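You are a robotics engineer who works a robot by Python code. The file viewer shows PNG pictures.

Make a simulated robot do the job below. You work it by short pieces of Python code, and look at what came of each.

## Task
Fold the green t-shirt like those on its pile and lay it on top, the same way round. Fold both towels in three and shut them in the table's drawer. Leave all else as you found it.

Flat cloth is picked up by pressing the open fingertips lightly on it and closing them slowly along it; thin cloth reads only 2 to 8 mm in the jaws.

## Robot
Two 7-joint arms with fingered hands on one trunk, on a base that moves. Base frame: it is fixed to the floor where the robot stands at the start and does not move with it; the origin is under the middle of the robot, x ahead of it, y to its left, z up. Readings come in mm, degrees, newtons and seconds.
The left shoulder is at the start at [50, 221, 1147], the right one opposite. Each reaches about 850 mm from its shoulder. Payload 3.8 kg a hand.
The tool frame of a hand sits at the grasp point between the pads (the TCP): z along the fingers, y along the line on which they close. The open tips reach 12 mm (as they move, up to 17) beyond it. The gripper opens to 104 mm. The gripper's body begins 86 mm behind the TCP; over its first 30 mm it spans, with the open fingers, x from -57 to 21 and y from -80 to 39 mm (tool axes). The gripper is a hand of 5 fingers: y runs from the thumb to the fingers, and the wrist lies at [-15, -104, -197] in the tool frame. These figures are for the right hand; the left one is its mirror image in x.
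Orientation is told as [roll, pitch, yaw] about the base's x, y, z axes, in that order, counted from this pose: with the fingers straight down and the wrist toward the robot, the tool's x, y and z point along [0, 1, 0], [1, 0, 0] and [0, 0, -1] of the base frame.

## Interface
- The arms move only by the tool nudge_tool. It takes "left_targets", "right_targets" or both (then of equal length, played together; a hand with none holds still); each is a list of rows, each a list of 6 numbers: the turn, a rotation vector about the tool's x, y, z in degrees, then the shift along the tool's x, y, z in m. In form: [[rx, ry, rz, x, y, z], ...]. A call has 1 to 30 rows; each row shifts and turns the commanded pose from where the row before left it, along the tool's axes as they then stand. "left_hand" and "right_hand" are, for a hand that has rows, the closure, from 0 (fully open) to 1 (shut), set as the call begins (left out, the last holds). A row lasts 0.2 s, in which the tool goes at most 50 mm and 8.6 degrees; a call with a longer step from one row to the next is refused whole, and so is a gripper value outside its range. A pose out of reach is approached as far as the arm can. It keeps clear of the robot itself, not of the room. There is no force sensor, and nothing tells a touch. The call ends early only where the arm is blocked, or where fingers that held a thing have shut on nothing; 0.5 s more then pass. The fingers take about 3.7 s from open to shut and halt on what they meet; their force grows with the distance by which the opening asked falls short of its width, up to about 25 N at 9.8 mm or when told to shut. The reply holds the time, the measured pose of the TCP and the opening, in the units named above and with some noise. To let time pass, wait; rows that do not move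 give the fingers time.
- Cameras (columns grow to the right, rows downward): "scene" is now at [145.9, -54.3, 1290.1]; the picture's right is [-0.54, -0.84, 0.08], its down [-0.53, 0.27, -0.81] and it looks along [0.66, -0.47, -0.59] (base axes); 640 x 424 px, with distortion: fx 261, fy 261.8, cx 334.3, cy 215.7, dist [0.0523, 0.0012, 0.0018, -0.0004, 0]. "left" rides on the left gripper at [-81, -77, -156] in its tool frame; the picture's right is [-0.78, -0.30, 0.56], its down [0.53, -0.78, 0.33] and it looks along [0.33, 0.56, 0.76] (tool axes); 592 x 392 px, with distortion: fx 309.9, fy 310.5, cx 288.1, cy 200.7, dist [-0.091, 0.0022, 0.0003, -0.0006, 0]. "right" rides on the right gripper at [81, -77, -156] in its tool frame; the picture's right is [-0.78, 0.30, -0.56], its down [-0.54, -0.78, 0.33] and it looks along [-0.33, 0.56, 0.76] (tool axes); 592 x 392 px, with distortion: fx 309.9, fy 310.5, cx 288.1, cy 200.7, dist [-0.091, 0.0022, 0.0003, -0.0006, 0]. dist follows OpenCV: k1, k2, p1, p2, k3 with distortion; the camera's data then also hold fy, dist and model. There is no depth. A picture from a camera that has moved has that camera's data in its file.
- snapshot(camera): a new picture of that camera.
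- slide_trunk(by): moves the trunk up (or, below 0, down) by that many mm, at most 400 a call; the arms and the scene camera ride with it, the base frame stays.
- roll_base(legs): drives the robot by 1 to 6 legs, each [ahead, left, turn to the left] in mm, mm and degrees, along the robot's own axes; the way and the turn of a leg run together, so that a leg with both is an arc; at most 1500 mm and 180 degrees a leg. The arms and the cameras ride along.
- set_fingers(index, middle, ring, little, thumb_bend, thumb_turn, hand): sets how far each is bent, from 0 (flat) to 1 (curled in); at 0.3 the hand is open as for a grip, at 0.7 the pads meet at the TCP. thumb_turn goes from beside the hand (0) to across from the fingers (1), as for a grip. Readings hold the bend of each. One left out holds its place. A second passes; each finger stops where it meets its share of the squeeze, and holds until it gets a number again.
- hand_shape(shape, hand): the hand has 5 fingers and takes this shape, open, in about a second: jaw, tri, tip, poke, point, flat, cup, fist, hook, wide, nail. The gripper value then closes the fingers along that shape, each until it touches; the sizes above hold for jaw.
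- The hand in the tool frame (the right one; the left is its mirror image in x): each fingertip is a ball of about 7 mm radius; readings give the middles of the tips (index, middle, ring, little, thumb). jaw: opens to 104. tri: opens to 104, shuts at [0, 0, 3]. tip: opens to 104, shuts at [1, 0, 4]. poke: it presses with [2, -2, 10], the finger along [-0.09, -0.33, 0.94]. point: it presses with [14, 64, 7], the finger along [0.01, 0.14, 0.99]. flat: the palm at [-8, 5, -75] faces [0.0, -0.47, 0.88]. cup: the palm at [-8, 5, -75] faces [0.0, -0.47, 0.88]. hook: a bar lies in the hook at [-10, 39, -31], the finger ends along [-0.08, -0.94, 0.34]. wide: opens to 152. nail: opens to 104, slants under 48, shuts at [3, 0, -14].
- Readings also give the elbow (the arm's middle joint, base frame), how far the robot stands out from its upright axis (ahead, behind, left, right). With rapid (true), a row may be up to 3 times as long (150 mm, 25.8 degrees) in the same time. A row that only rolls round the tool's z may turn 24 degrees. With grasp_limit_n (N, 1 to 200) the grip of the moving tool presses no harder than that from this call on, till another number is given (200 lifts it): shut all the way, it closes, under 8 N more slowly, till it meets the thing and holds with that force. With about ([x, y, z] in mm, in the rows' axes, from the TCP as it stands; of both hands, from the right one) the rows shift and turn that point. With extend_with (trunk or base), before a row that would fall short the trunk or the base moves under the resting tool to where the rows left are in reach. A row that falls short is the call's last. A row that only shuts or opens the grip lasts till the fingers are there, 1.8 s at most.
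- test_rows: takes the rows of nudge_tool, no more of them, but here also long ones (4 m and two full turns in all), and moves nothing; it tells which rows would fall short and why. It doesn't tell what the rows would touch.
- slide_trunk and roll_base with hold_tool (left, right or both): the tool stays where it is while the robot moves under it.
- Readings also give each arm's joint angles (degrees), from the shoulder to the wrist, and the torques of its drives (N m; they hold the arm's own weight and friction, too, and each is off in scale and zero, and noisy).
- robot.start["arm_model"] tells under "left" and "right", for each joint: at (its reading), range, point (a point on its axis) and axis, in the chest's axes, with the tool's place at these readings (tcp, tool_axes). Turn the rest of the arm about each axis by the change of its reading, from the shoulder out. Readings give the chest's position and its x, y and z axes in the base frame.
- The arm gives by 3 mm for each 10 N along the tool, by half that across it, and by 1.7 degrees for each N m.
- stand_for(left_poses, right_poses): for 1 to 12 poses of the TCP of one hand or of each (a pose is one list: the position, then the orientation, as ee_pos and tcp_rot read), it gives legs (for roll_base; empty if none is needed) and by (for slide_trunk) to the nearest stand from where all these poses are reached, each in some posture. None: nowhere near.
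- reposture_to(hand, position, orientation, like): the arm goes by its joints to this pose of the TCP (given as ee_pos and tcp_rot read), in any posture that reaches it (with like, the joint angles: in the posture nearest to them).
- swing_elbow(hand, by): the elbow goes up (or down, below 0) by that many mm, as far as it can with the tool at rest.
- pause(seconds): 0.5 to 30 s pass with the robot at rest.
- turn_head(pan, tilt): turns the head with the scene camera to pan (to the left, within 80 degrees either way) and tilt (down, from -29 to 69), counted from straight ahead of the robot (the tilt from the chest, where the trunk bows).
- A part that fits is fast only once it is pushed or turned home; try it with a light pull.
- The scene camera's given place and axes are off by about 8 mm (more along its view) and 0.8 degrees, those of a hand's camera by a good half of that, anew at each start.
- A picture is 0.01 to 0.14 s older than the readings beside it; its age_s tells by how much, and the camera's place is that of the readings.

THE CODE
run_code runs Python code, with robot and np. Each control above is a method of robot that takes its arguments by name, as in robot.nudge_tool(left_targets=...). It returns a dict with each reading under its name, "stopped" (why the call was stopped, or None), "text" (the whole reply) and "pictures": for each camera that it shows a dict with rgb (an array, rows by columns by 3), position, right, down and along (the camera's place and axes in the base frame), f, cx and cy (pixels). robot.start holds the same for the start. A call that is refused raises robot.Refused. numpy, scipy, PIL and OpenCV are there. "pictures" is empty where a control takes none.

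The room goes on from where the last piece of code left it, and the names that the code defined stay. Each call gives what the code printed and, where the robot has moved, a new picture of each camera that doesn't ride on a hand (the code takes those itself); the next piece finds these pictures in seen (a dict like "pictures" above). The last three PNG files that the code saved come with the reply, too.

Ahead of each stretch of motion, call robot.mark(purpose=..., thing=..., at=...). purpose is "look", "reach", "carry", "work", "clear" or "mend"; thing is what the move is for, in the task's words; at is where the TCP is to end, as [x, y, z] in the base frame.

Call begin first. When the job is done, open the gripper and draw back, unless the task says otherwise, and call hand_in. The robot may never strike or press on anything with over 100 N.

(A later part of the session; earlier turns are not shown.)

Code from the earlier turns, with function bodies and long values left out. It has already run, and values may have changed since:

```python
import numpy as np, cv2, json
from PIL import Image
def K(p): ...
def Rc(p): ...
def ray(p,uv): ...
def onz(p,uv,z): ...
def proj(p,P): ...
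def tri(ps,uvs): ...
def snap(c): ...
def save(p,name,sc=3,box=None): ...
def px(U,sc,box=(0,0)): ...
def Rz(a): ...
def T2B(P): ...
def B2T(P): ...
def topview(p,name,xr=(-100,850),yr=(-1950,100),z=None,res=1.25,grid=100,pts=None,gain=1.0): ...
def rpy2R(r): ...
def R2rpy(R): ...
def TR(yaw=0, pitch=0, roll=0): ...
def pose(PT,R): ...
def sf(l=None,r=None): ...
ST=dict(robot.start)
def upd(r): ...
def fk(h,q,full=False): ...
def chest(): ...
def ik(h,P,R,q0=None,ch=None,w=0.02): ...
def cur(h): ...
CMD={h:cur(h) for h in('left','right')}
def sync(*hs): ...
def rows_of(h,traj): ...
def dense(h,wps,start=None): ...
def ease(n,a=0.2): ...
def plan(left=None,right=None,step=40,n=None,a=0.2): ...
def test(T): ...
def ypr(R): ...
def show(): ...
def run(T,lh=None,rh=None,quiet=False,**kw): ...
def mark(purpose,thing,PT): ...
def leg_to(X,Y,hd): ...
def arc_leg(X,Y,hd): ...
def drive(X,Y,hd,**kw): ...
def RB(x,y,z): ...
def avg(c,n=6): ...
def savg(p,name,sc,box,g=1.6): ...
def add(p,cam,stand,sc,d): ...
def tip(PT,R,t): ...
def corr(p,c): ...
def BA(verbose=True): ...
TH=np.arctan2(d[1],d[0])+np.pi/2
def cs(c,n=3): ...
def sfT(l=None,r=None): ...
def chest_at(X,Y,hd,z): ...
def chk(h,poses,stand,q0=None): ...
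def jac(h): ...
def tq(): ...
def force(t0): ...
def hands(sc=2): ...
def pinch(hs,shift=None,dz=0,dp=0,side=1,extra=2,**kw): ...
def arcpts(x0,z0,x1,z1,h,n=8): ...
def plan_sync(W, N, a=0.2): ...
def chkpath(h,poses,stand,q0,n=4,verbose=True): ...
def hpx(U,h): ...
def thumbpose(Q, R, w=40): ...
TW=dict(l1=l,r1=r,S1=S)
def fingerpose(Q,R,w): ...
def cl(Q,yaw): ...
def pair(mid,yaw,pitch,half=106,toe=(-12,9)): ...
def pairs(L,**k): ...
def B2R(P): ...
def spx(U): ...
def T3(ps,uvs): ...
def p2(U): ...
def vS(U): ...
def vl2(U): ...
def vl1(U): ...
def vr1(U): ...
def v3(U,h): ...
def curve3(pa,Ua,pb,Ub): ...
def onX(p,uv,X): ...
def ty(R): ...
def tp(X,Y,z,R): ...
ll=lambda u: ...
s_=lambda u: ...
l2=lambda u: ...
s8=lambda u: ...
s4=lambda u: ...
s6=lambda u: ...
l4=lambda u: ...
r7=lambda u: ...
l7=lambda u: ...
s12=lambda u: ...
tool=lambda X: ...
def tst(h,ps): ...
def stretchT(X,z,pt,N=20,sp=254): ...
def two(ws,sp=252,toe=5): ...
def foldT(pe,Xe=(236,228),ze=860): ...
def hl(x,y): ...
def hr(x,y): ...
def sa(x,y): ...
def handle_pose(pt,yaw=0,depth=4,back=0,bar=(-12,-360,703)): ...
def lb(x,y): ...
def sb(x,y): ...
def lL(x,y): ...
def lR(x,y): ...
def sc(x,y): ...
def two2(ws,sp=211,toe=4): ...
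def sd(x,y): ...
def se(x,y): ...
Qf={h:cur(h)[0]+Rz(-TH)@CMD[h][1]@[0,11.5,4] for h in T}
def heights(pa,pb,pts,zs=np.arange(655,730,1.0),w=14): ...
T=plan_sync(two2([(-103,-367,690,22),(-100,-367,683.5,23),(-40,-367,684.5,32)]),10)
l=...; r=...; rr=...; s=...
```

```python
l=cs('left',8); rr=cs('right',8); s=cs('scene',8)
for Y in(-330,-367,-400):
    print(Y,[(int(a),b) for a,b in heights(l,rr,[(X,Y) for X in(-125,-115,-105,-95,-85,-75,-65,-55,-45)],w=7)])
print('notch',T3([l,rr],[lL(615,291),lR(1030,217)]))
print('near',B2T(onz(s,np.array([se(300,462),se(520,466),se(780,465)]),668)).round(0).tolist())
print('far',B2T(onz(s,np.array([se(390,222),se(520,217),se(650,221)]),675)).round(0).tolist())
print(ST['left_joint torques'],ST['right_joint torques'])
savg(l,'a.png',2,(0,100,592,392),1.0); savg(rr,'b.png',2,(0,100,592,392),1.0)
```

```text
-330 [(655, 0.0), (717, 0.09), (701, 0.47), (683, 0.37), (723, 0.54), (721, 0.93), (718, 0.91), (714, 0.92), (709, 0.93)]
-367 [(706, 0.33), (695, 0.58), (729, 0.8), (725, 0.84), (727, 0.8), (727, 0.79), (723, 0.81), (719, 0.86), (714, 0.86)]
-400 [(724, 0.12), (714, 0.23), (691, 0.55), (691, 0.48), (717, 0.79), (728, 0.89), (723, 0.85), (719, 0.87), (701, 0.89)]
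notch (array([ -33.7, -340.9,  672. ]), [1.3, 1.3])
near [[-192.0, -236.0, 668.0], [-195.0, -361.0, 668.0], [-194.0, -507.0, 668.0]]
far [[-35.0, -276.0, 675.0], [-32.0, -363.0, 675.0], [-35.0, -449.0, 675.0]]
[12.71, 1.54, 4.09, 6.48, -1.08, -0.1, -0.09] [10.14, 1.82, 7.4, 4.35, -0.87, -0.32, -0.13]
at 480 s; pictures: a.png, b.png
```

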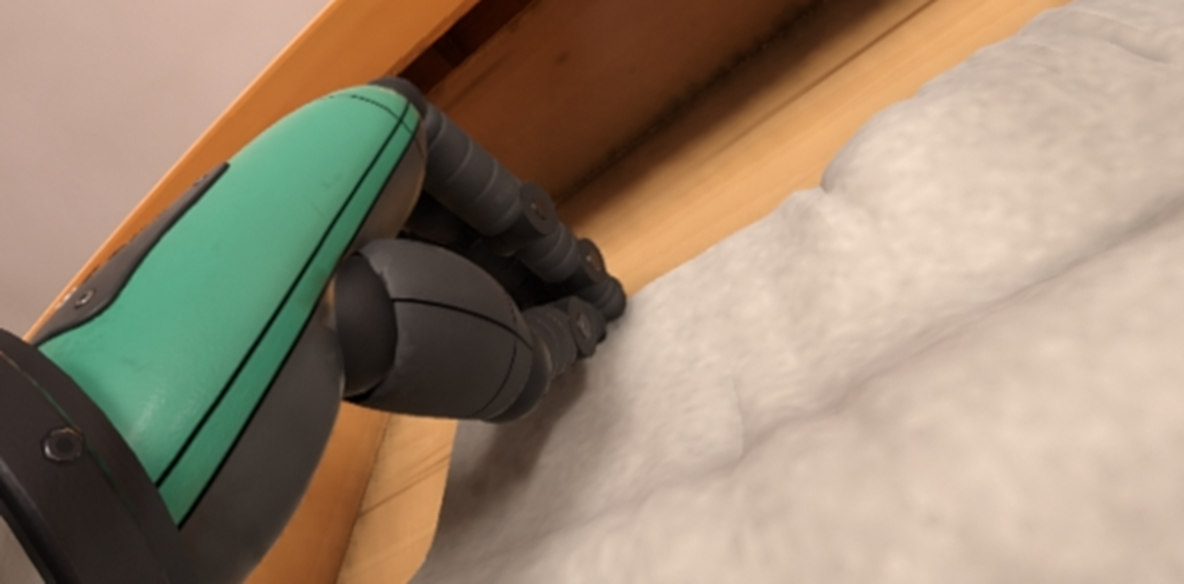

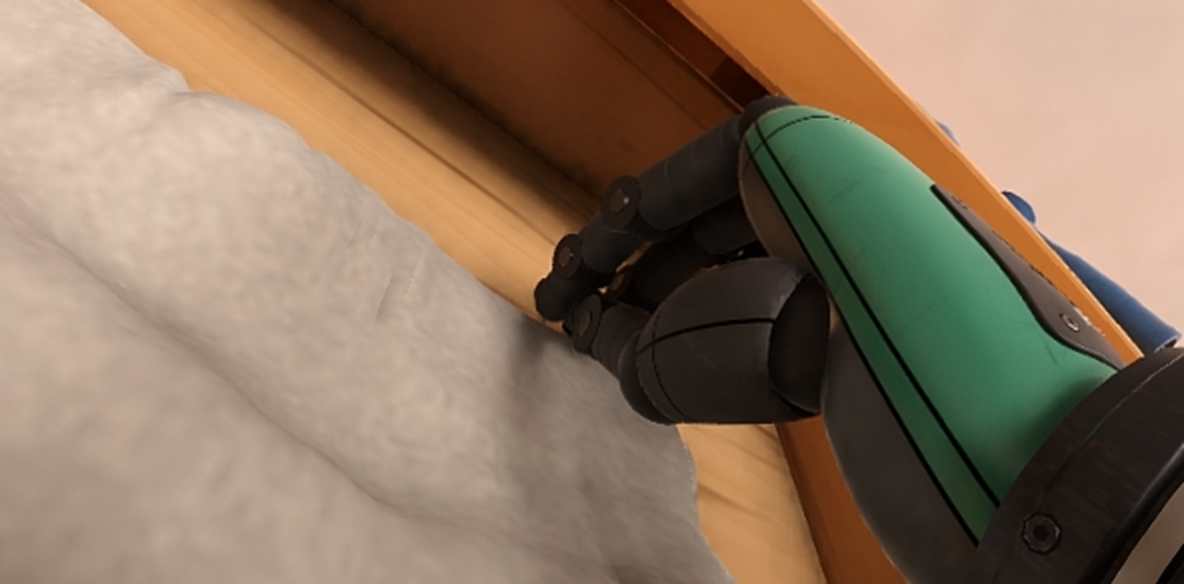

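```python
mark('mend','white towel',(16,-472,682))
T=plan_sync(two2([(-42,-367,698,31),(-70,-367,703,27),(-88,-367,694,25),(-88,-367,680,25)]),8,0.15)
r=run(T)
T=plan_sync(two2([(-45,-367,680.5,32)]),5)
r=run(T)
l=cs('left',4); rr=cs('right',4)
Image.fromarray(np.hstack([l['rgb'],rr['rgb']])).resize((1776,588),Image.LANCZOS).save('lr.png')
s=cs('scene',3); savg(s,'s.png',4,(210,200,470,400),1.3)
```

```text
left T [ -87.  -261.4  680.1] ypr [-3.9 25.3 -0.1] err [1.  0.1 0.1] w 0.0 q [ 37.  39. -76. 101. -29. -55.  92.] elb [-420.   31.  932.]
right T [ -88.2 -472.1  681.4] ypr [ 4.1 25.3  0. ] err [-0.2  0.4  1.4] w 0.0 q [ 48.  45. -89. 103. -27. -57. 102.] elb [-395. -761.  968.]
t 482.4 base T [-593.5 -358.1] 0.3 chest [-581.4 -353.5 1147.7] bow 8.4 [-220.0, 236.0] None
left T [ -44.5 -261.5  681.3] ypr [-3.9 32.  -0. ] err [0.5 0.  0.8] w 0.0 q [ 39.  36. -76.  92. -38. -51.  99.] elb [-409.   15.  925.]
right T [ -44.3 -472.5  681.2] ypr [ 4.1 32.2 -0.2] err [0.7 0.  0.7] w 0.0 q [ 49.  41. -89.  94. -36. -54. 108.] elb [-384. -743.  958.]
t 484.4 base T [-593.5 -358.1] 0.3 chest [-581.1 -353.7 1146.4] bow 8.5 [-220.0, 236.0] None
at 484 s; pictures: scene, lr.png, s.png
```

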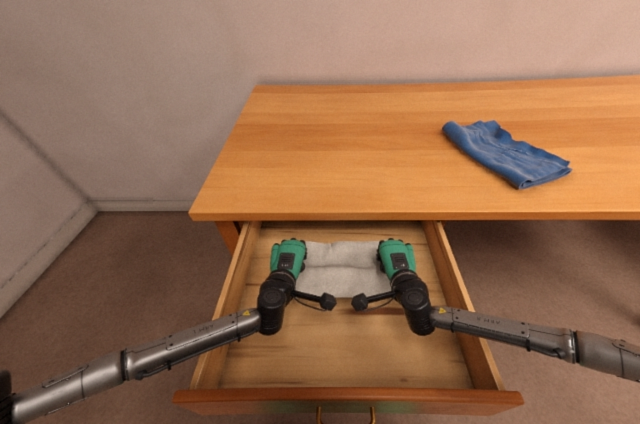

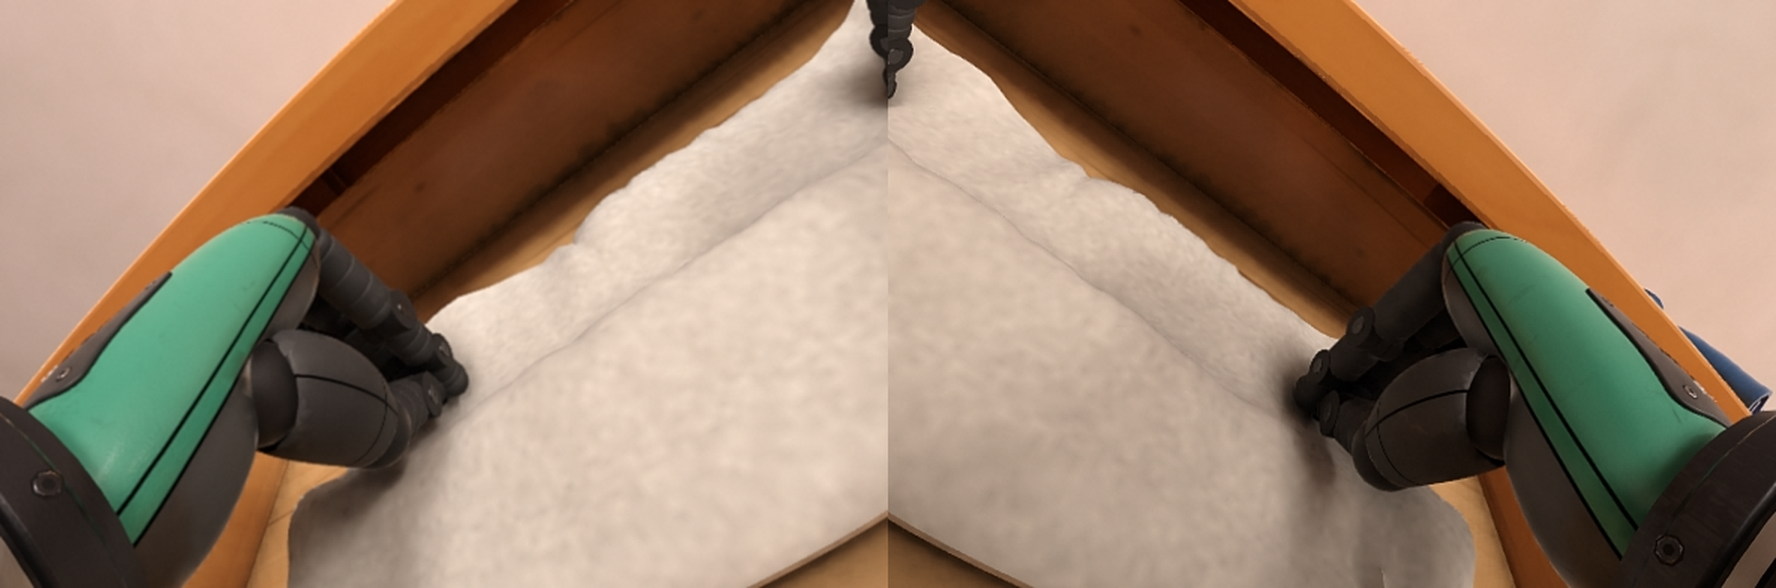

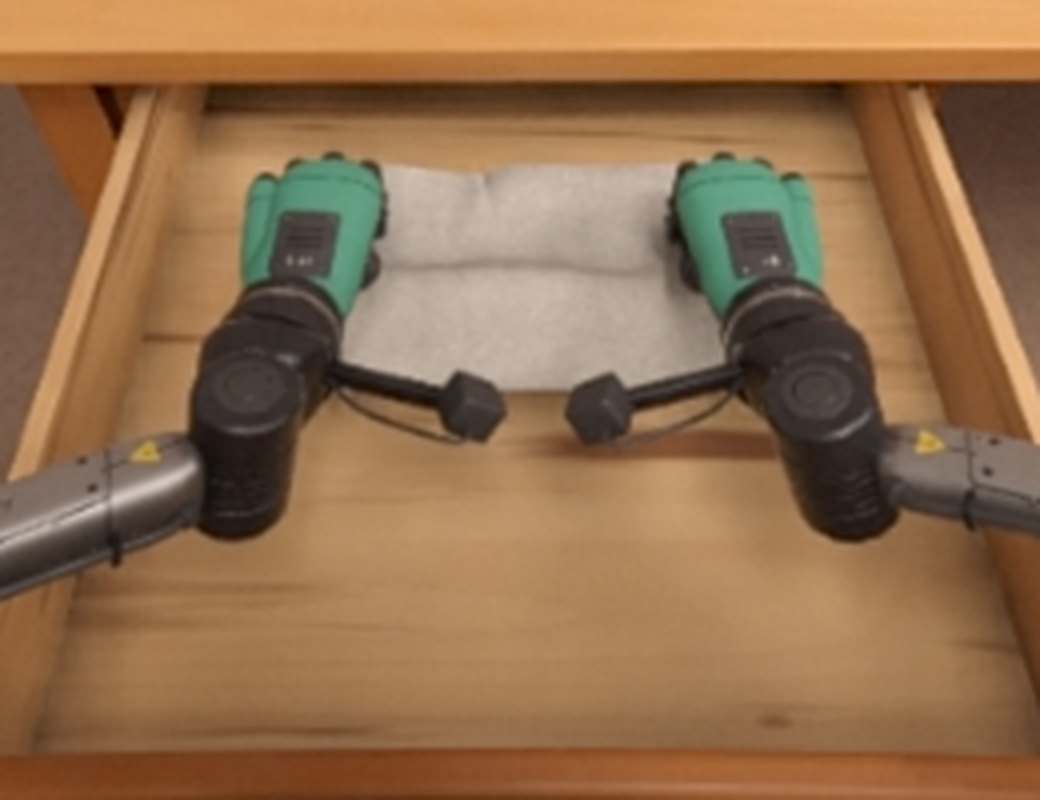

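```python
l=cs('left',10); rr=cs('right',10); s=cs('scene',8)
for Y in(-345,-367,-390):
    print(Y,[(X,int(a),b) for X,(a,b) in zip(range(-130,11,10),heights(l,rr,[(X,Y) for X in range(-130,11,10)],zs=np.arange(658,704,1.0),w=6))])
print('notch',T3([l,rr],[lL(574,243),lR(1088,177)]))
print('near',B2T(onz(s,np.array([se(520,389),se(700,390)]),675)).round(0).tolist())
curve3(l,np.array([lL(760,581),lL(820,548),lL(880,517)]),s,[se(330,388),se(520,389),se(740,390)])
curve3(rr,np.array([lR(895,518),lR(950,550),lR(1005,583)]),s,[se(330,388),se(520,389),se(740,390)])
savg(l,'a.png',2,(0,0,592,392),1.0); savg(rr,'b.png',2,(0,0,592,392),1.0)
```

```text
-345 [(-130, 702, 0.14), (-120, 702, 0.5), (-110, 700, 0.49), (-100, 700, 0.68), (-90, 693, 0.45), (-80, 695, 0.58), (-70, 688, 0.33), (-60, 682, 0.61), (-50, 665, 0.7), (-40, 663, 0.76), (-30, 701, 0.95), (-20, 697, 0.95), (-10, 693, 0.95), (0, 689, 0.92), (10, 689, 0.89)]
-367 [(-130, 692, 0.03), (-120, 695, 0.36), (-110, 665, 0.52), (-100, 667, 0.58), (-90, 701, 0.62), (-80, 683, 0.51), (-70, 678, 0.65), (-60, 671, 0.7), (-50, 703, 0.79), (-40, 669, 0.68), (-30, 702, 0.73), (-20, 702, 0.9), (-10, 698, 0.91), (0, 694, 0.89), (10, 690, 0.9)]
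-390 [(-130, 700, 0.31), (-120, 698, 0.65), (-110, 658, 0.64), (-100, 689, 0.52), (-90, 689, 0.78), (-80, 685, 0.6), (-70, 703, 0.69), (-60, 692, 0.67), (-50, 692, 0.77), (-40, 666, 0.67), (-30, 702, 0.74), (-20, 702, 0.95), (-10, 698, 0.96), (0, 694, 0.92), (10, 685, 0.87)]
notch (array([   5.6, -339.8,  673.9]), [1.1, 1.1])
near [[-154.0, -361.0, 675.0], [-155.0, -467.0, 675.0]]
[-161. -329.  688.] 65 0.1
[-157. -339.  682.] 74 0.0
[-162. -348.  691.] 81 0.0
[ -81. -355.  524.] 87 0.0
[ -86. -384.  536.] 106 0.0
[-111. -408.  586.] 125 0.2
at 484 s; pictures: a.png, b.png
```

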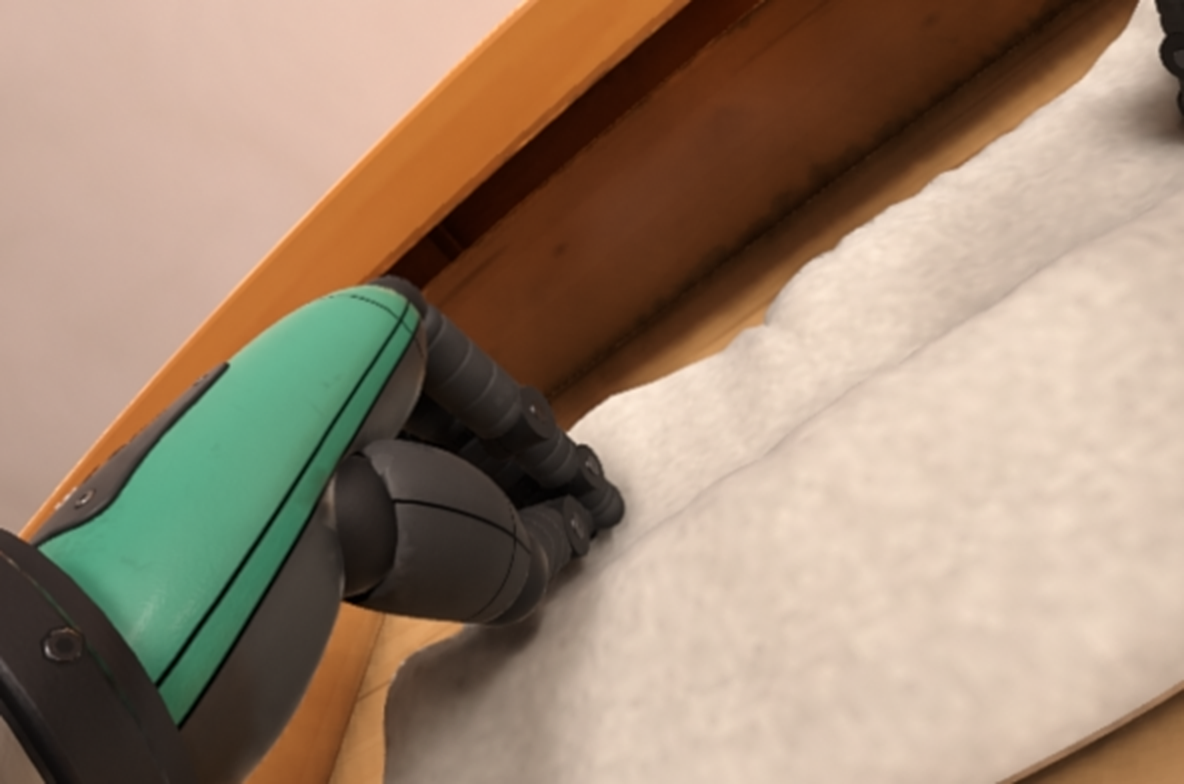

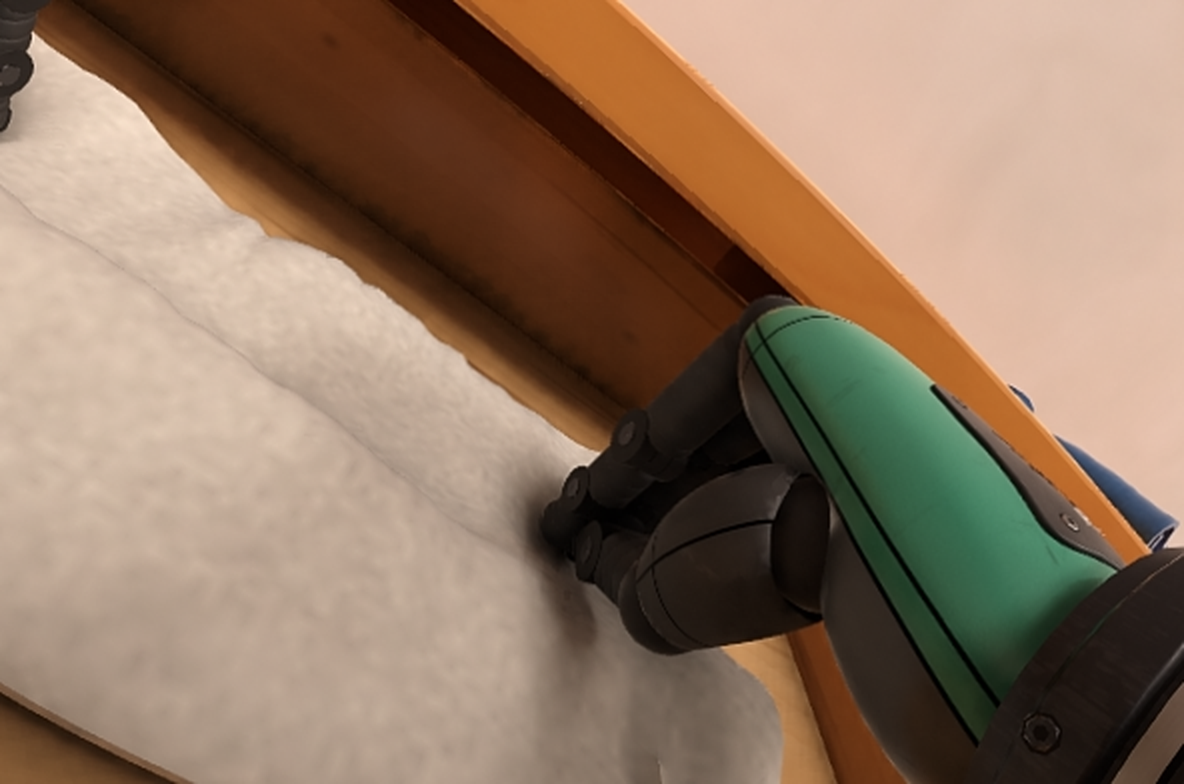

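```python
def movecam(p,h,P1,R1):
    P0,R0=cur(h); D=R1@R0.T; q=dict(p)
    q['position']=T2B(P1)+D@(np.array(p['position'])-T2B(P0))
    for k in('right','down','along'): q[k]=D@np.array(p[k])
    return q
lh_=movecam(l,'left',np.array([-48,-262,850.1]),TR(-3.9,12.1)); rh_=movecam(rr,'right',np.array([-47.8,-472.2,851.2]),TR(4,12.1))
print('first ',T3([lh_,s],[lL(545,573),sd(290,430)]))
print('second',T3([lh_,s],[lL(535,541),sd(290,457)]),T3([rh_,s],[lR(1255,540),sd(785,437)]))
curve3(lh_,np.array([lL(600,500),lL(700,440),lL(800,388),lL(880,332)]),s,[sd(290,457),sd(560,455),sd(785,437)])
```

```text
first  (array([-103.3, -235.6,  759.5]), [5.0, 5.0])
second (array([ -68. , -213.1,  684.5]), [2.3, 2.3]) (array([ -59.8, -533.3,  696. ]), [4.2, 4.2])
[ -57. -257.  664.] 28 0.2
[ -54. -332.  660.] 74 0.1
[ -64. -395.  677.] 113 0.0
[ -66. -446.  688.] 145 0.0
at 484 s; pictures: none, as the robot has not moved
```

```python
W={}
for h,sg in(('left',1),('right',-1)):
    W[h]=[((-50,-367+sg*106,705),TR(-4*sg,30)),((-75,-367+sg*120,755),TR(-15*sg,28)),((-85,-367+sg*200,785),TR(-72*sg,27))]
T=plan_sync(W,16); r=robot.test_rows(**{h+'_targets':rows_of(h,T[h]) for h in T}); print(r['text'][:300].split('\n')[0])
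for h,p,Y in(('left',l,-212),('right',rr,-520)):
    q=movecam(p,h,*T[h][-1]); print(B2T(q['position']).round(0),proj(q,T2B(np.array([(-160,Y,665),(-80,Y,690),(5,Y,665)]))).round(0).tolist())
    rr_=np.array(rows_of(h,T[h])); print(h,np.linalg.norm(rr_[:,3:],axis=1).max(),np.linalg.norm(rr_[:,:3],axis=1).max())
```

```text
every row is in reach
[-205.  -59.  888.] [[474.0, 272.0], [366.0, 278.0], [307.0, 307.0]]
left 0.027134075265619083 5.407813985368878
[-208. -673.  890.] [[109.0, 275.0], [215.0, 280.0], [273.0, 308.0]]
right 0.02713407526561909 5.407813985368885
at 484 s; pictures: scene
```

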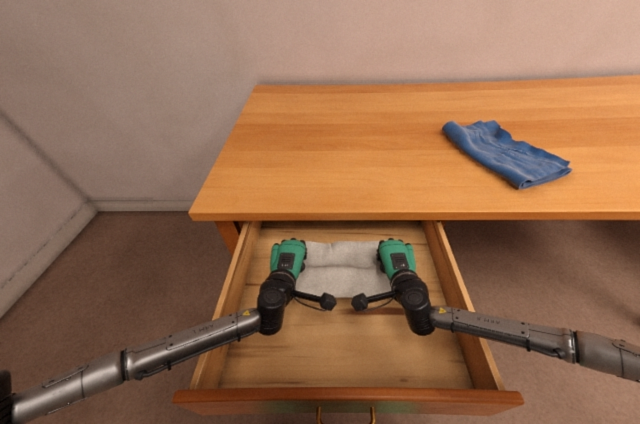

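```python
W={}
for h,sg in(('left',1),('right',-1)):
    W[h]=[((-50,-367+sg*106,705),TR(-4*sg,30)),((-75,-367+sg*125,762),TR(-15*sg,28)),((-80,-367+sg*222,778),TR(-72*sg,27))]
T=plan_sync(W,14); r=robot.test_rows(**{h+'_targets':rows_of(h,T[h]) for h in T}); print(r['text'][:300].split('\n')[0])
if 'every row' in r['text']:
    mark('look','white towel',T['right'][-1][0])
    r=run(T)
    l=cs('left',10); rr=cs('right',10); s=cs('scene',6)
    savg(l,'a.png',3,(200,100,592,392),1.0); savg(rr,'b.png',3,(0,100,392,392),1.0); savg(s,'s.png',5,(240,210,440,330),1.2)
```

```text
every row is in reach
left T [ -79.7 -145.4  778.7] ypr [-72.   27.3   0.1] err [ 0.3 -0.4  0.7] w 0.0 q [ 73.  62. -95.  81. -17.  44.  74.] elb [-398.  112. 1069.]
right T [ -80.  -588.1  777.9] ypr [72.2 27.4 -0.2] err [ 0.   0.9 -0.1] w 0.4 q [ 51.  62. -65.  79. -34.  52.  82.] elb [-422. -820. 1032.]
t 487.7 base T [-593.5 -358.1] 0.3 chest [-581.2 -353.9 1147.1] bow 8.4 [-220.0, 236.0] None
at 488 s; pictures: scene, a.png, b.png, s.png
```

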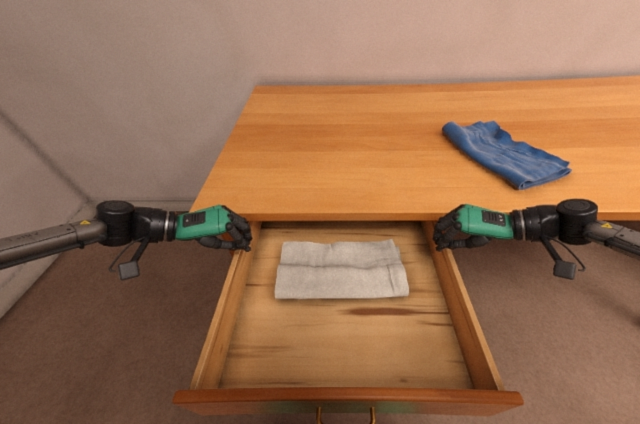

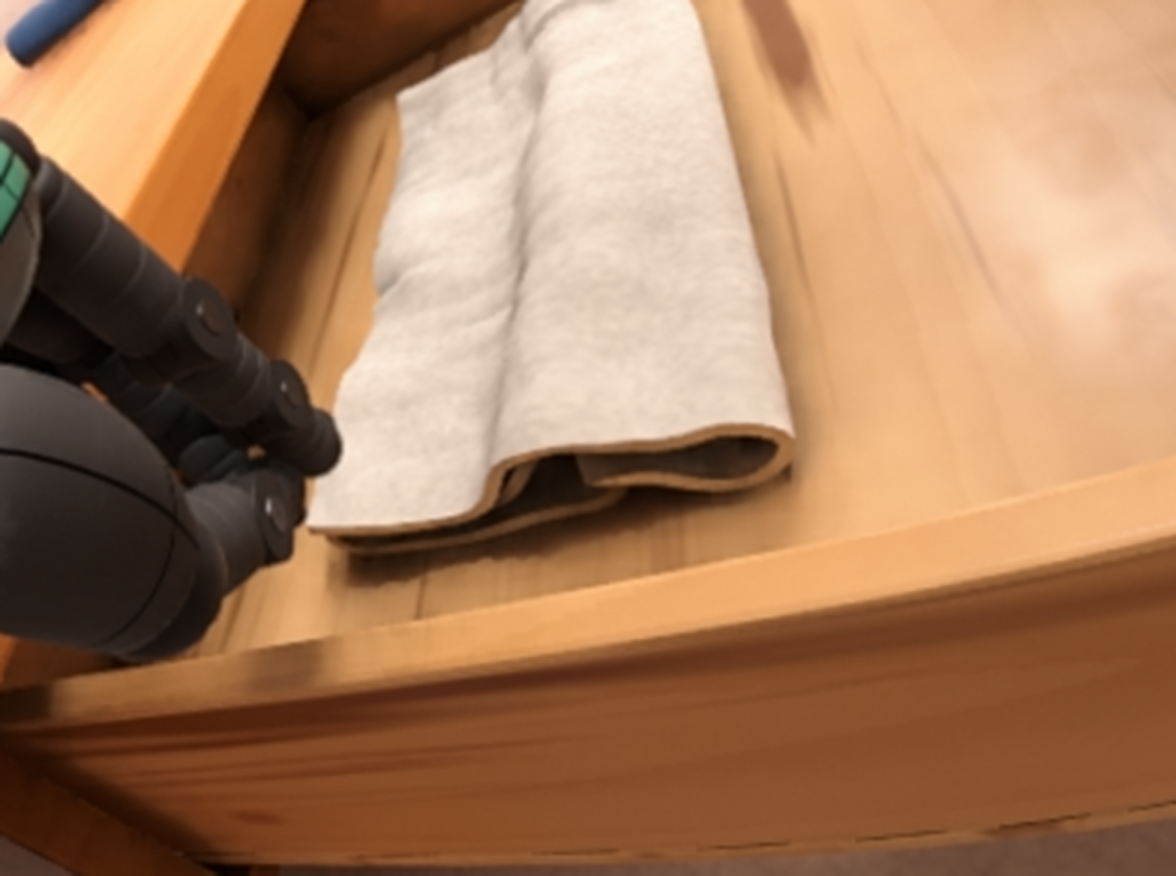

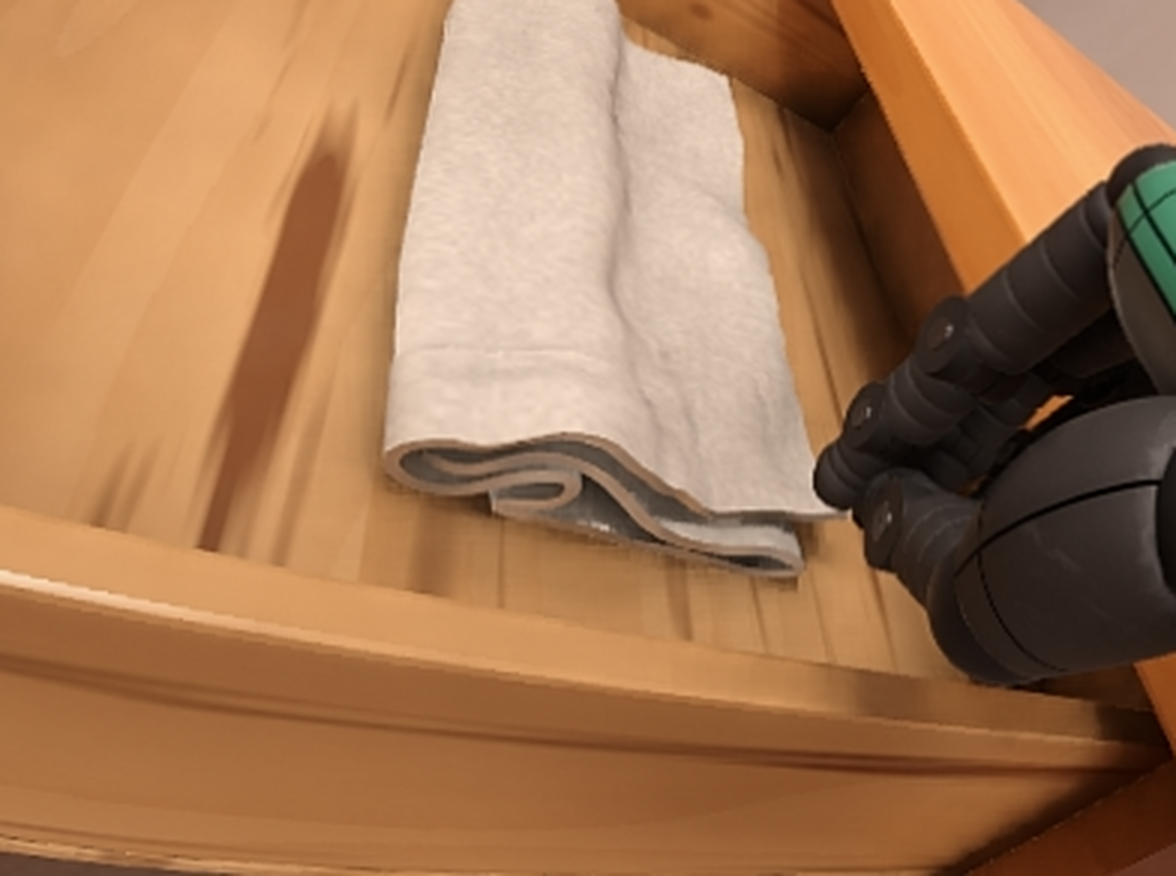

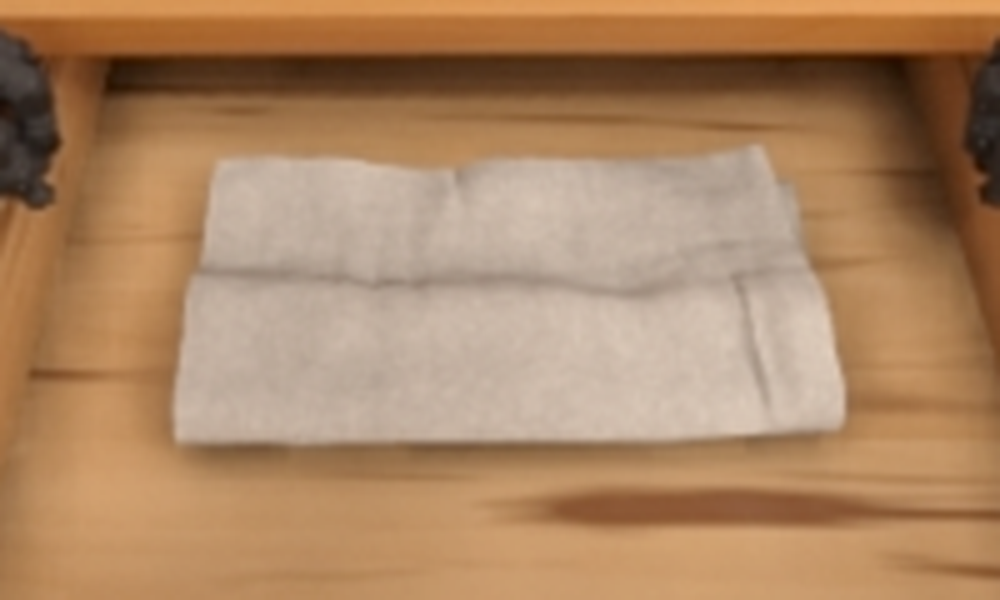

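```python
TW['d3']=(s,l,rr)
savg(rr,'b.png',7,(115,225,300,305),0.9); savg(l,'a.png',7,(290,225,475,305),0.9)
def bR(x,y): return (x/3-0.33,100+y/3-0.33)
def aL(x,y): return (200+x/3-0.33,100+y/3-0.33)
def sf(x,y): return (240+x/5-0.4,210+y/5-0.4)
print('top far R',T3([rr,s],[bR(850,514),sf(765,147)]))
print('fold1 R',T3([rr,s],[bR(800,562),sf(793,184)]))
print('fold2 R',T3([rr,s],[bR(388,462),sf(845,424)]))
print('top far L',T3([l,s],[aL(310,527),sf(217,162)]))
print('fold2 L',T3([l,s],[aL(792,445),sf(176,437)]))
```

```text
top far R (array([  10.4, -509.1,  686.6]), [0.9, 0.9])
fold1 R (array([  -4.9, -524.1,  672.7]), [0.5, 0.5])
fold2 R (array([-144.9, -524.9,  672.2]), [0.1, 0.1])
top far L (array([  -1.3, -208.2,  687.4]), [0.4, 0.4])
fold2 L (array([-151.6, -206.8,  669.5]), [1.5, 1.5])
at 488 s; pictures: b.png, a.png
```

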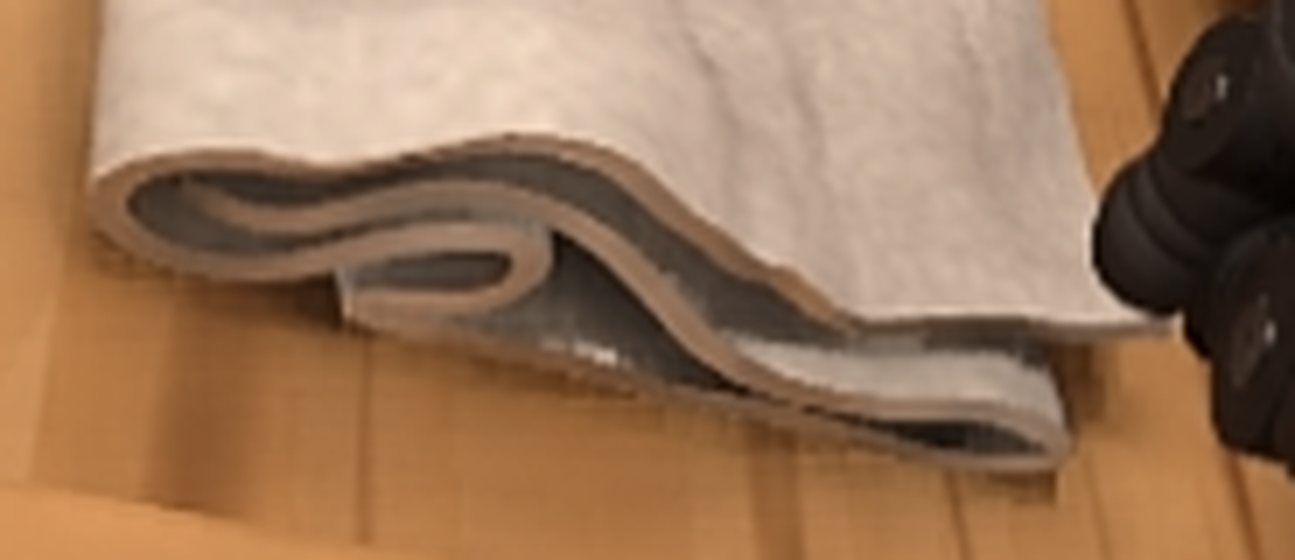

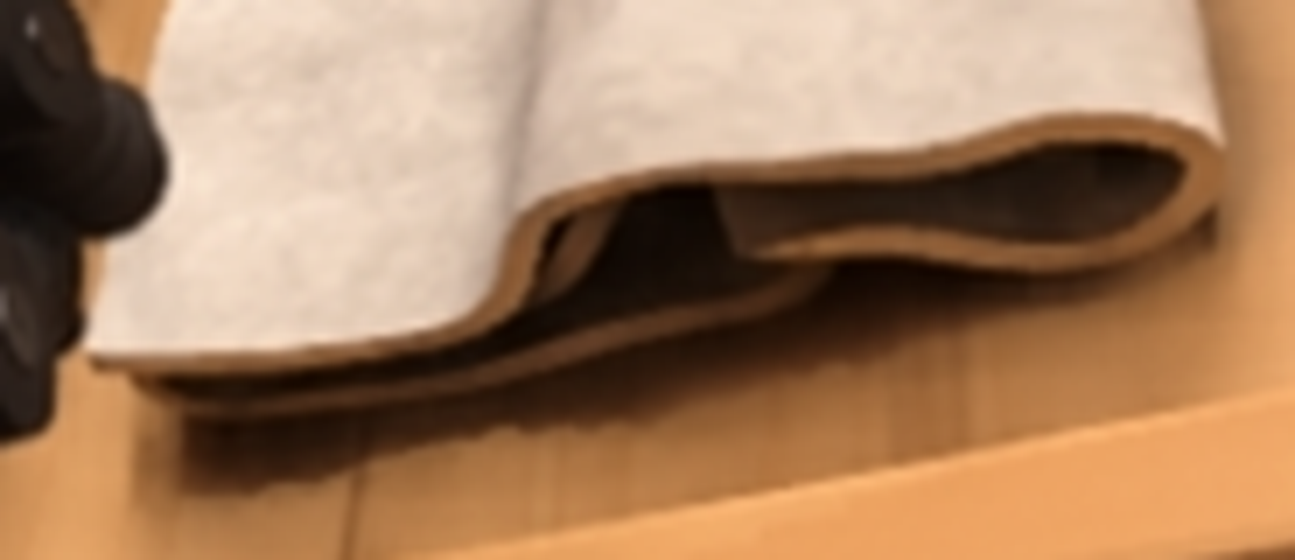

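```python
def onY(p,uv,Y):
    d=ray(p,np.array(uv,float)); o=B2T(p['position']); d=(Rz(-TH)@d.T).T
    return o+d*((Y-o[1])/d[:,1])[:,None]
def bb(x,y): return (115+x/7-0.43,225+y/7-0.43)
top=[(1172,325),(1030,325),(850,322),(780,272),(700,225),(620,160),(520,140),(430,153),(330,175),(230,156),(150,162),(108,200)]
bot=[(108,200),(140,245),(230,272),(320,258),(420,235),(500,228),(535,255),(500,297),(430,303),(355,300),(348,315),(450,340),(600,375),(750,410),(900,445),(1010,468),(1060,450)]
inn=[(1060,450),(1030,415),(940,410),(830,408),(740,375),(670,310),(600,240),(520,195),(440,190),(340,215),(250,215),(185,185)]
for nm,c,Y in(('top',top,np.linspace(-509,-525,len(top))),('bot',bot,[-525]*len(bot)),('inn',inn,[-524]*len(inn))):
    P=np.array([onY(rr,[bb(*u)],y)[0] for u,y in zip(c,Y)]); print(nm,round(np.linalg.norm(np.diff(P,axis=0),axis=1).sum()),P[:,[0,2]].round(0).astype(int).tolist())
```

```text
top 172 [[10, 686], [-13, 680], [-40, 672], [-57, 680], [-73, 686], [-90, 695], [-104, 695], [-113, 690], [-122, 683], [-134, 683], [-142, 680], [-144, 673]]
bot 200 [[-144, 673], [-138, 667], [-127, 666], [-119, 673], [-110, 682], [-102, 687], [-96, 684], [-96, 674], [-103, 670], [-112, 667], [-111, 664], [-97, 664], [-76, 664], [-53, 664], [-28, 664], [-8, 664], [-4, 671]]
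inn 150 [[-2, 670], [-13, 676], [-26, 672], [-42, 667], [-58, 669], [-74, 679], [-90, 688], [-102, 692], [-111, 689], [-120, 680], [-129, 676], [-137, 678]]
at 488 s; pictures: none, as the robot has not moved
```

```python
RL=TR(-4,14); RR=TR(4,14)
W={'left':[((-120,-215,772),TR(-35,22)),thumbpose((-168,-258,705),RL,36)],'right':[((-120,-519,772),TR(35,22)),thumbpose((-166,-474,705),RR,36)]}
T=plan_sync(W,13); r=robot.test_rows(**{h+'_targets':rows_of(h,T[h]) for h in T}); print(r['text'][:300].split('\n')[0])
if 'every row' in r['text']:
    mark('mend','white towel',T['right'][-1][0])
    r=run(T,lh=1-36/104,rh=1-36/104)
    l=cs('left',4); rr=cs('right',4); s=cs('scene',3)
    Image.fromarray(np.hstack([l['rgb'],rr['rgb']])).resize((1776,588),Image.LANCZOS).save('lr.png')
```

```text
every row is in reach
left T [-143.1 -259.7  714.9] ypr [-3.9 14.1 -0. ] err [ 1.  -0.   0.8] w 35.7 q [  69.   45. -108.  117.   -4.  -68.  101.] elb [-354.   57. 1022.]
right T [-141.8 -471.6  714.5] ypr [ 3.9 14.1 -0. ] err [0.2 0.7 0.4] w 35.0 q [  81.   47. -122.  118.   -4.  -66.  110.] elb [-335. -769. 1061.]
t 490.9 base T [-593.5 -358.1] 0.3 chest [-580.8 -353.8 1146.7] bow 8.5 [-220.0, 236.0] None
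at 491 s; pictures: scene, lr.png
```

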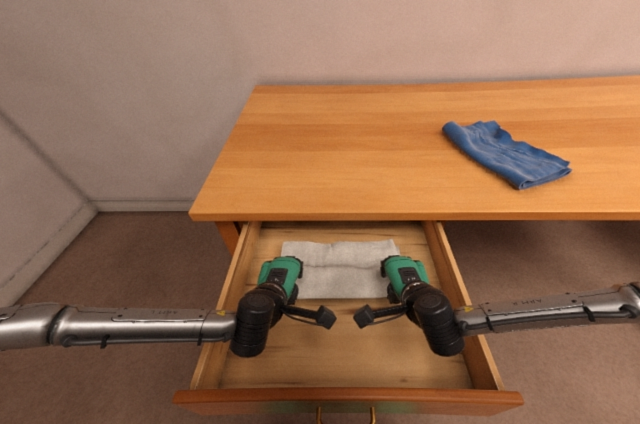

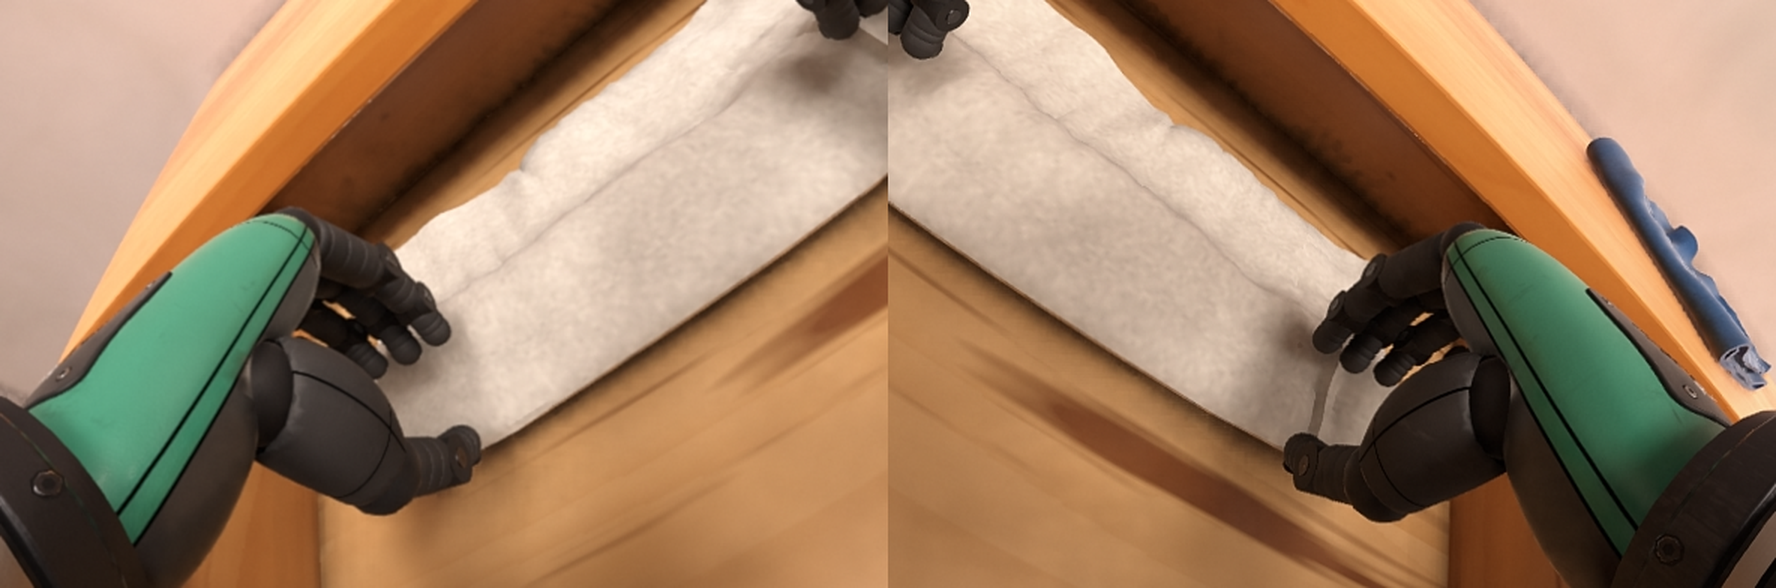

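```python
for z in(668,674):
    print(z,'L',B2T(onz(l,np.array([lL(485,449),lL(560,403),lL(700,310),lL(886,177)]),z)).round(0).tolist())
    print(z,'R',B2T(onz(rr,np.array([lR(890,212),lR(1050,311),lR(1200,403),lR(1280,450)]),z)).round(0).tolist())
```

```text
668 L [[-152.0, -250.0, 668.0], [-152.0, -292.0, 668.0], [-151.0, -361.0, 668.0], [-151.0, -448.0, 668.0]]
668 R [[-153.0, -294.0, 668.0], [-149.0, -364.0, 668.0], [-147.0, -437.0, 668.0], [-146.0, -482.0, 668.0]]
674 L [[-155.0, -253.0, 674.0], [-156.0, -293.0, 674.0], [-155.0, -360.0, 674.0], [-155.0, -444.0, 674.0]]
674 R [[-156.0, -297.0, 674.0], [-152.0, -365.0, 674.0], [-151.0, -436.0, 674.0], [-150.0, -479.0, 674.0]]
at 491 s; pictures: none, as the robot has not moved
```

```python
W={'left':[thumbpose((-170,-258,669),RL,36)],'right':[thumbpose((-165,-474,669.5),RR,36)]}
T=plan_sync(W,4); r=run(T)
T={'left':[],'right':[]}
Qf={h:CMD[h][0]+Rz(-TH)@CMD[h][1]@[0,25.5,4] for h in T}; print(Qf)
for i in range(8):
    w=max(8,36-5.6*(i+1)); pt=min(22,np.degrees(np.arcsin(12.3/(w+15))))
    for h,yw in(('left',-4),('right',4)):
        T[h].append(fingerpose(Qf[h]+[0,0,0.5],TR(yw,pt),w))
r=run(T,lh=1,rh=1)
l,rr=hands(); print({k:ST[k] for k in ST if 'tip' in k})
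```

```text
left T [-145.2 -259.7  678.5] ypr [-4.1 14.2  0.1] err [ 0.9 -0.   0.4] w 35.7 q [  65.   43. -108.  111.   -9.  -65.  104.] elb [-355.   47. 1004.]
right T [-140.2 -471.6  679.8] ypr [ 4.  14.3  0. ] err [0.8 0.7 1.2] w 35.0 q [  77.   44. -122.  112.   -8.  -64.  114.] elb [-332. -756. 1043.]
t 492.2 base T [-593.5 -358.1] 0.3 chest [-581.3 -353.9 1146.6] bow 8.5 [-220.0, 236.0] None
{'left': array([-120.4, -261.5,  680.4]), 'right': array([-115.4, -470.5,  680.9])}
left T [-132.1 -260.8  682. ] ypr [-4.1 21.9 -0. ] err [ 0.4 -0.2  1.7] w 0.0 q [  63.   42. -109.  109.  -20.  -67.  110.] elb [-358.   42.  997.]
right T [-127.7 -470.5  682. ] ypr [ 4.1 22.  -0.2] err [-0.2  0.9  1.2] w 0.0 q [  74.   42. -122.  110.  -18.  -67.  118.] elb [-336. -752. 1031.]
t 494.3 base T [-593.5 -358.1] 0.3 chest [-581.9 -353.9 1147.9] bow 8.4 [-220.0, 236.0] None
{'left_fingertips': [[-4.2, 4.5, 4.4], [10.7, 3.4, 3.5], [28.1, 0.9, 0.6], [42.5, 0.1, -12.3], [-1.3, -14.1, 4.6]], 'right_fingertips': [[7.5, 3.3, 5.1], [-10.8, 2.8, 3.1], [-28.1, -0.1, 0.9], [-43.4, 1.1, -12.1], [0.0, -12.2, 2.8]]}
at 494 s; pictures: scene, h.png
```

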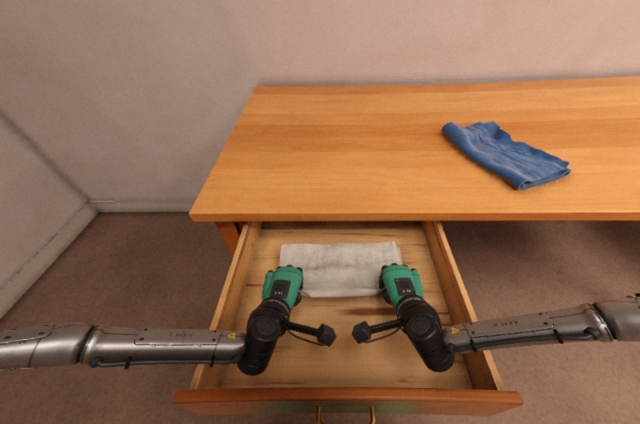

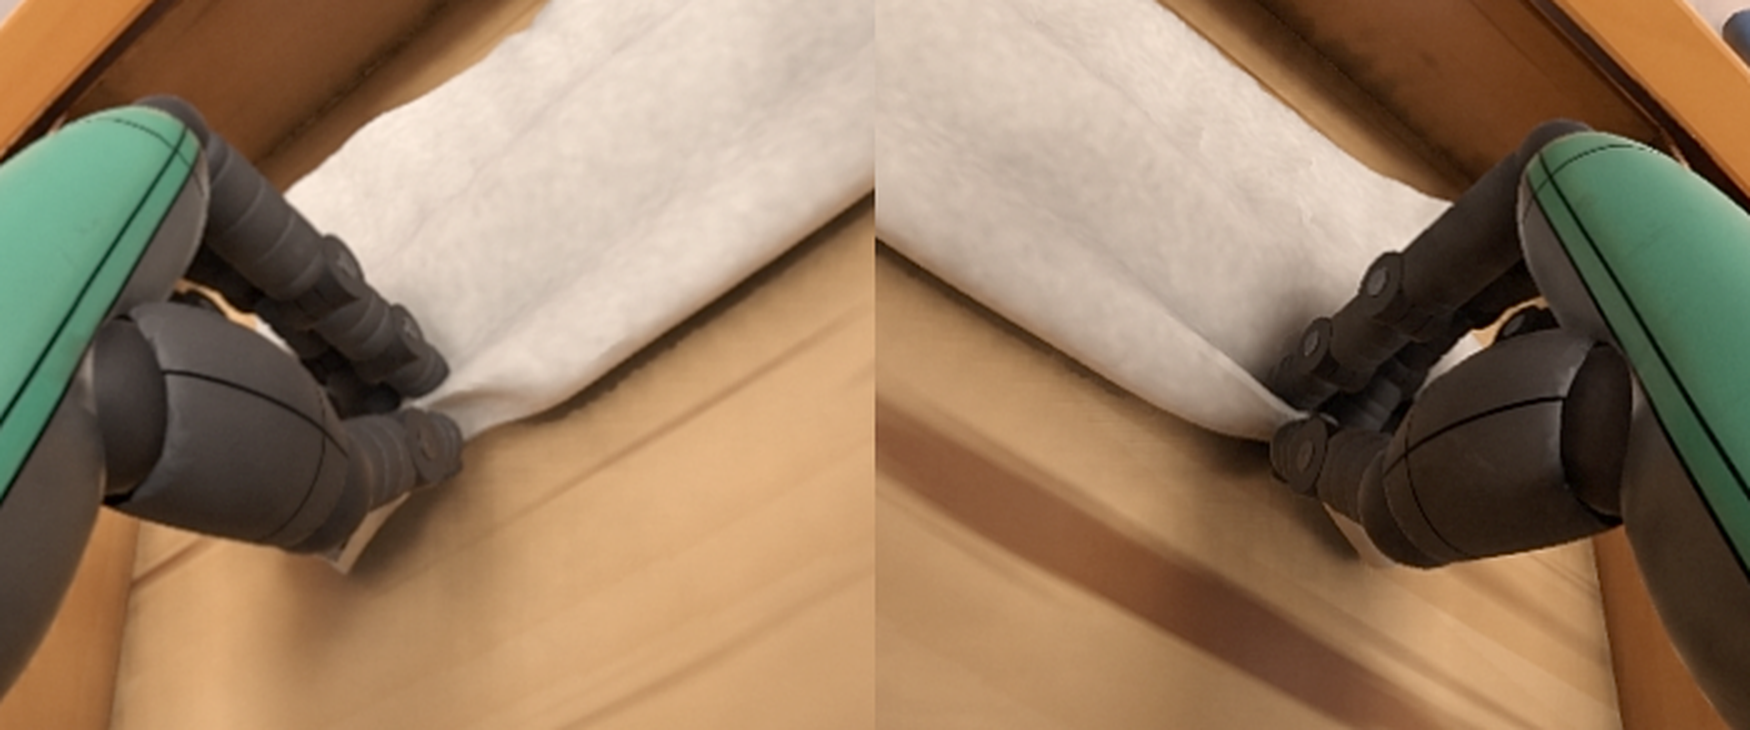

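```python
def two3(ws,toe=4):
    return {'left':[((X-2.3,-261,z),TR(-toe,pt)) for X,z,pt in ws],'right':[((X+2.3,-471,z),TR(toe,pt)) for X,z,pt in ws]}
T=plan_sync(two3([(-134,715,26),(-140,755,28)]),7)
mark('mend','white towel',T['right'][-1][0])
r=run(T)
l=cs('left',3); rr=cs('right',3); s=cs('scene',3)
Image.fromarray(np.hstack([l['rgb'],rr['rgb']])).resize((1776,588),Image.LANCZOS).save('lr.png')
savg(s,'s.png',4,(210,200,470,400),1.3); print({k:ST[k] for k in ST if 'tip' in k})
```

```text
left T [-141.5 -261.   755.7] ypr [-4.1 28.   0. ] err [0.8 0.  0.7] w 0.0 q [  66.   48. -108.  122.  -22.  -74.  106.] elb [-366.   64. 1017.]
right T [-137.9 -470.4  755. ] ypr [ 4.  27.9 -0.1] err [-0.2  0.6  0. ] w 0.0 q [  79.   48. -122.  123.  -20.  -75.  115.] elb [-344. -775. 1056.]
t 496.1 base T [-593.5 -358.1] 0.3 chest [-581.4 -353.7 1147.6] bow 8.4 [-220.0, 236.0] None
{'left_fingertips': [[-7.0, 4.5, 5.3], [10.7, 3.4, 3.5], [27.8, 0.3, 1.0], [42.5, 0.1, -12.3], [-1.8, -13.0, 4.0]], 'right_fingertips': [[6.5, 4.1, 5.5], [-9.7, 3.6, 4.7], [-27.8, -1.1, 0.4], [-43.3, 1.5, -11.6], [1.1, -11.3, 3.2]]}
at 496 s; pictures: scene, lr.png, s.png
```

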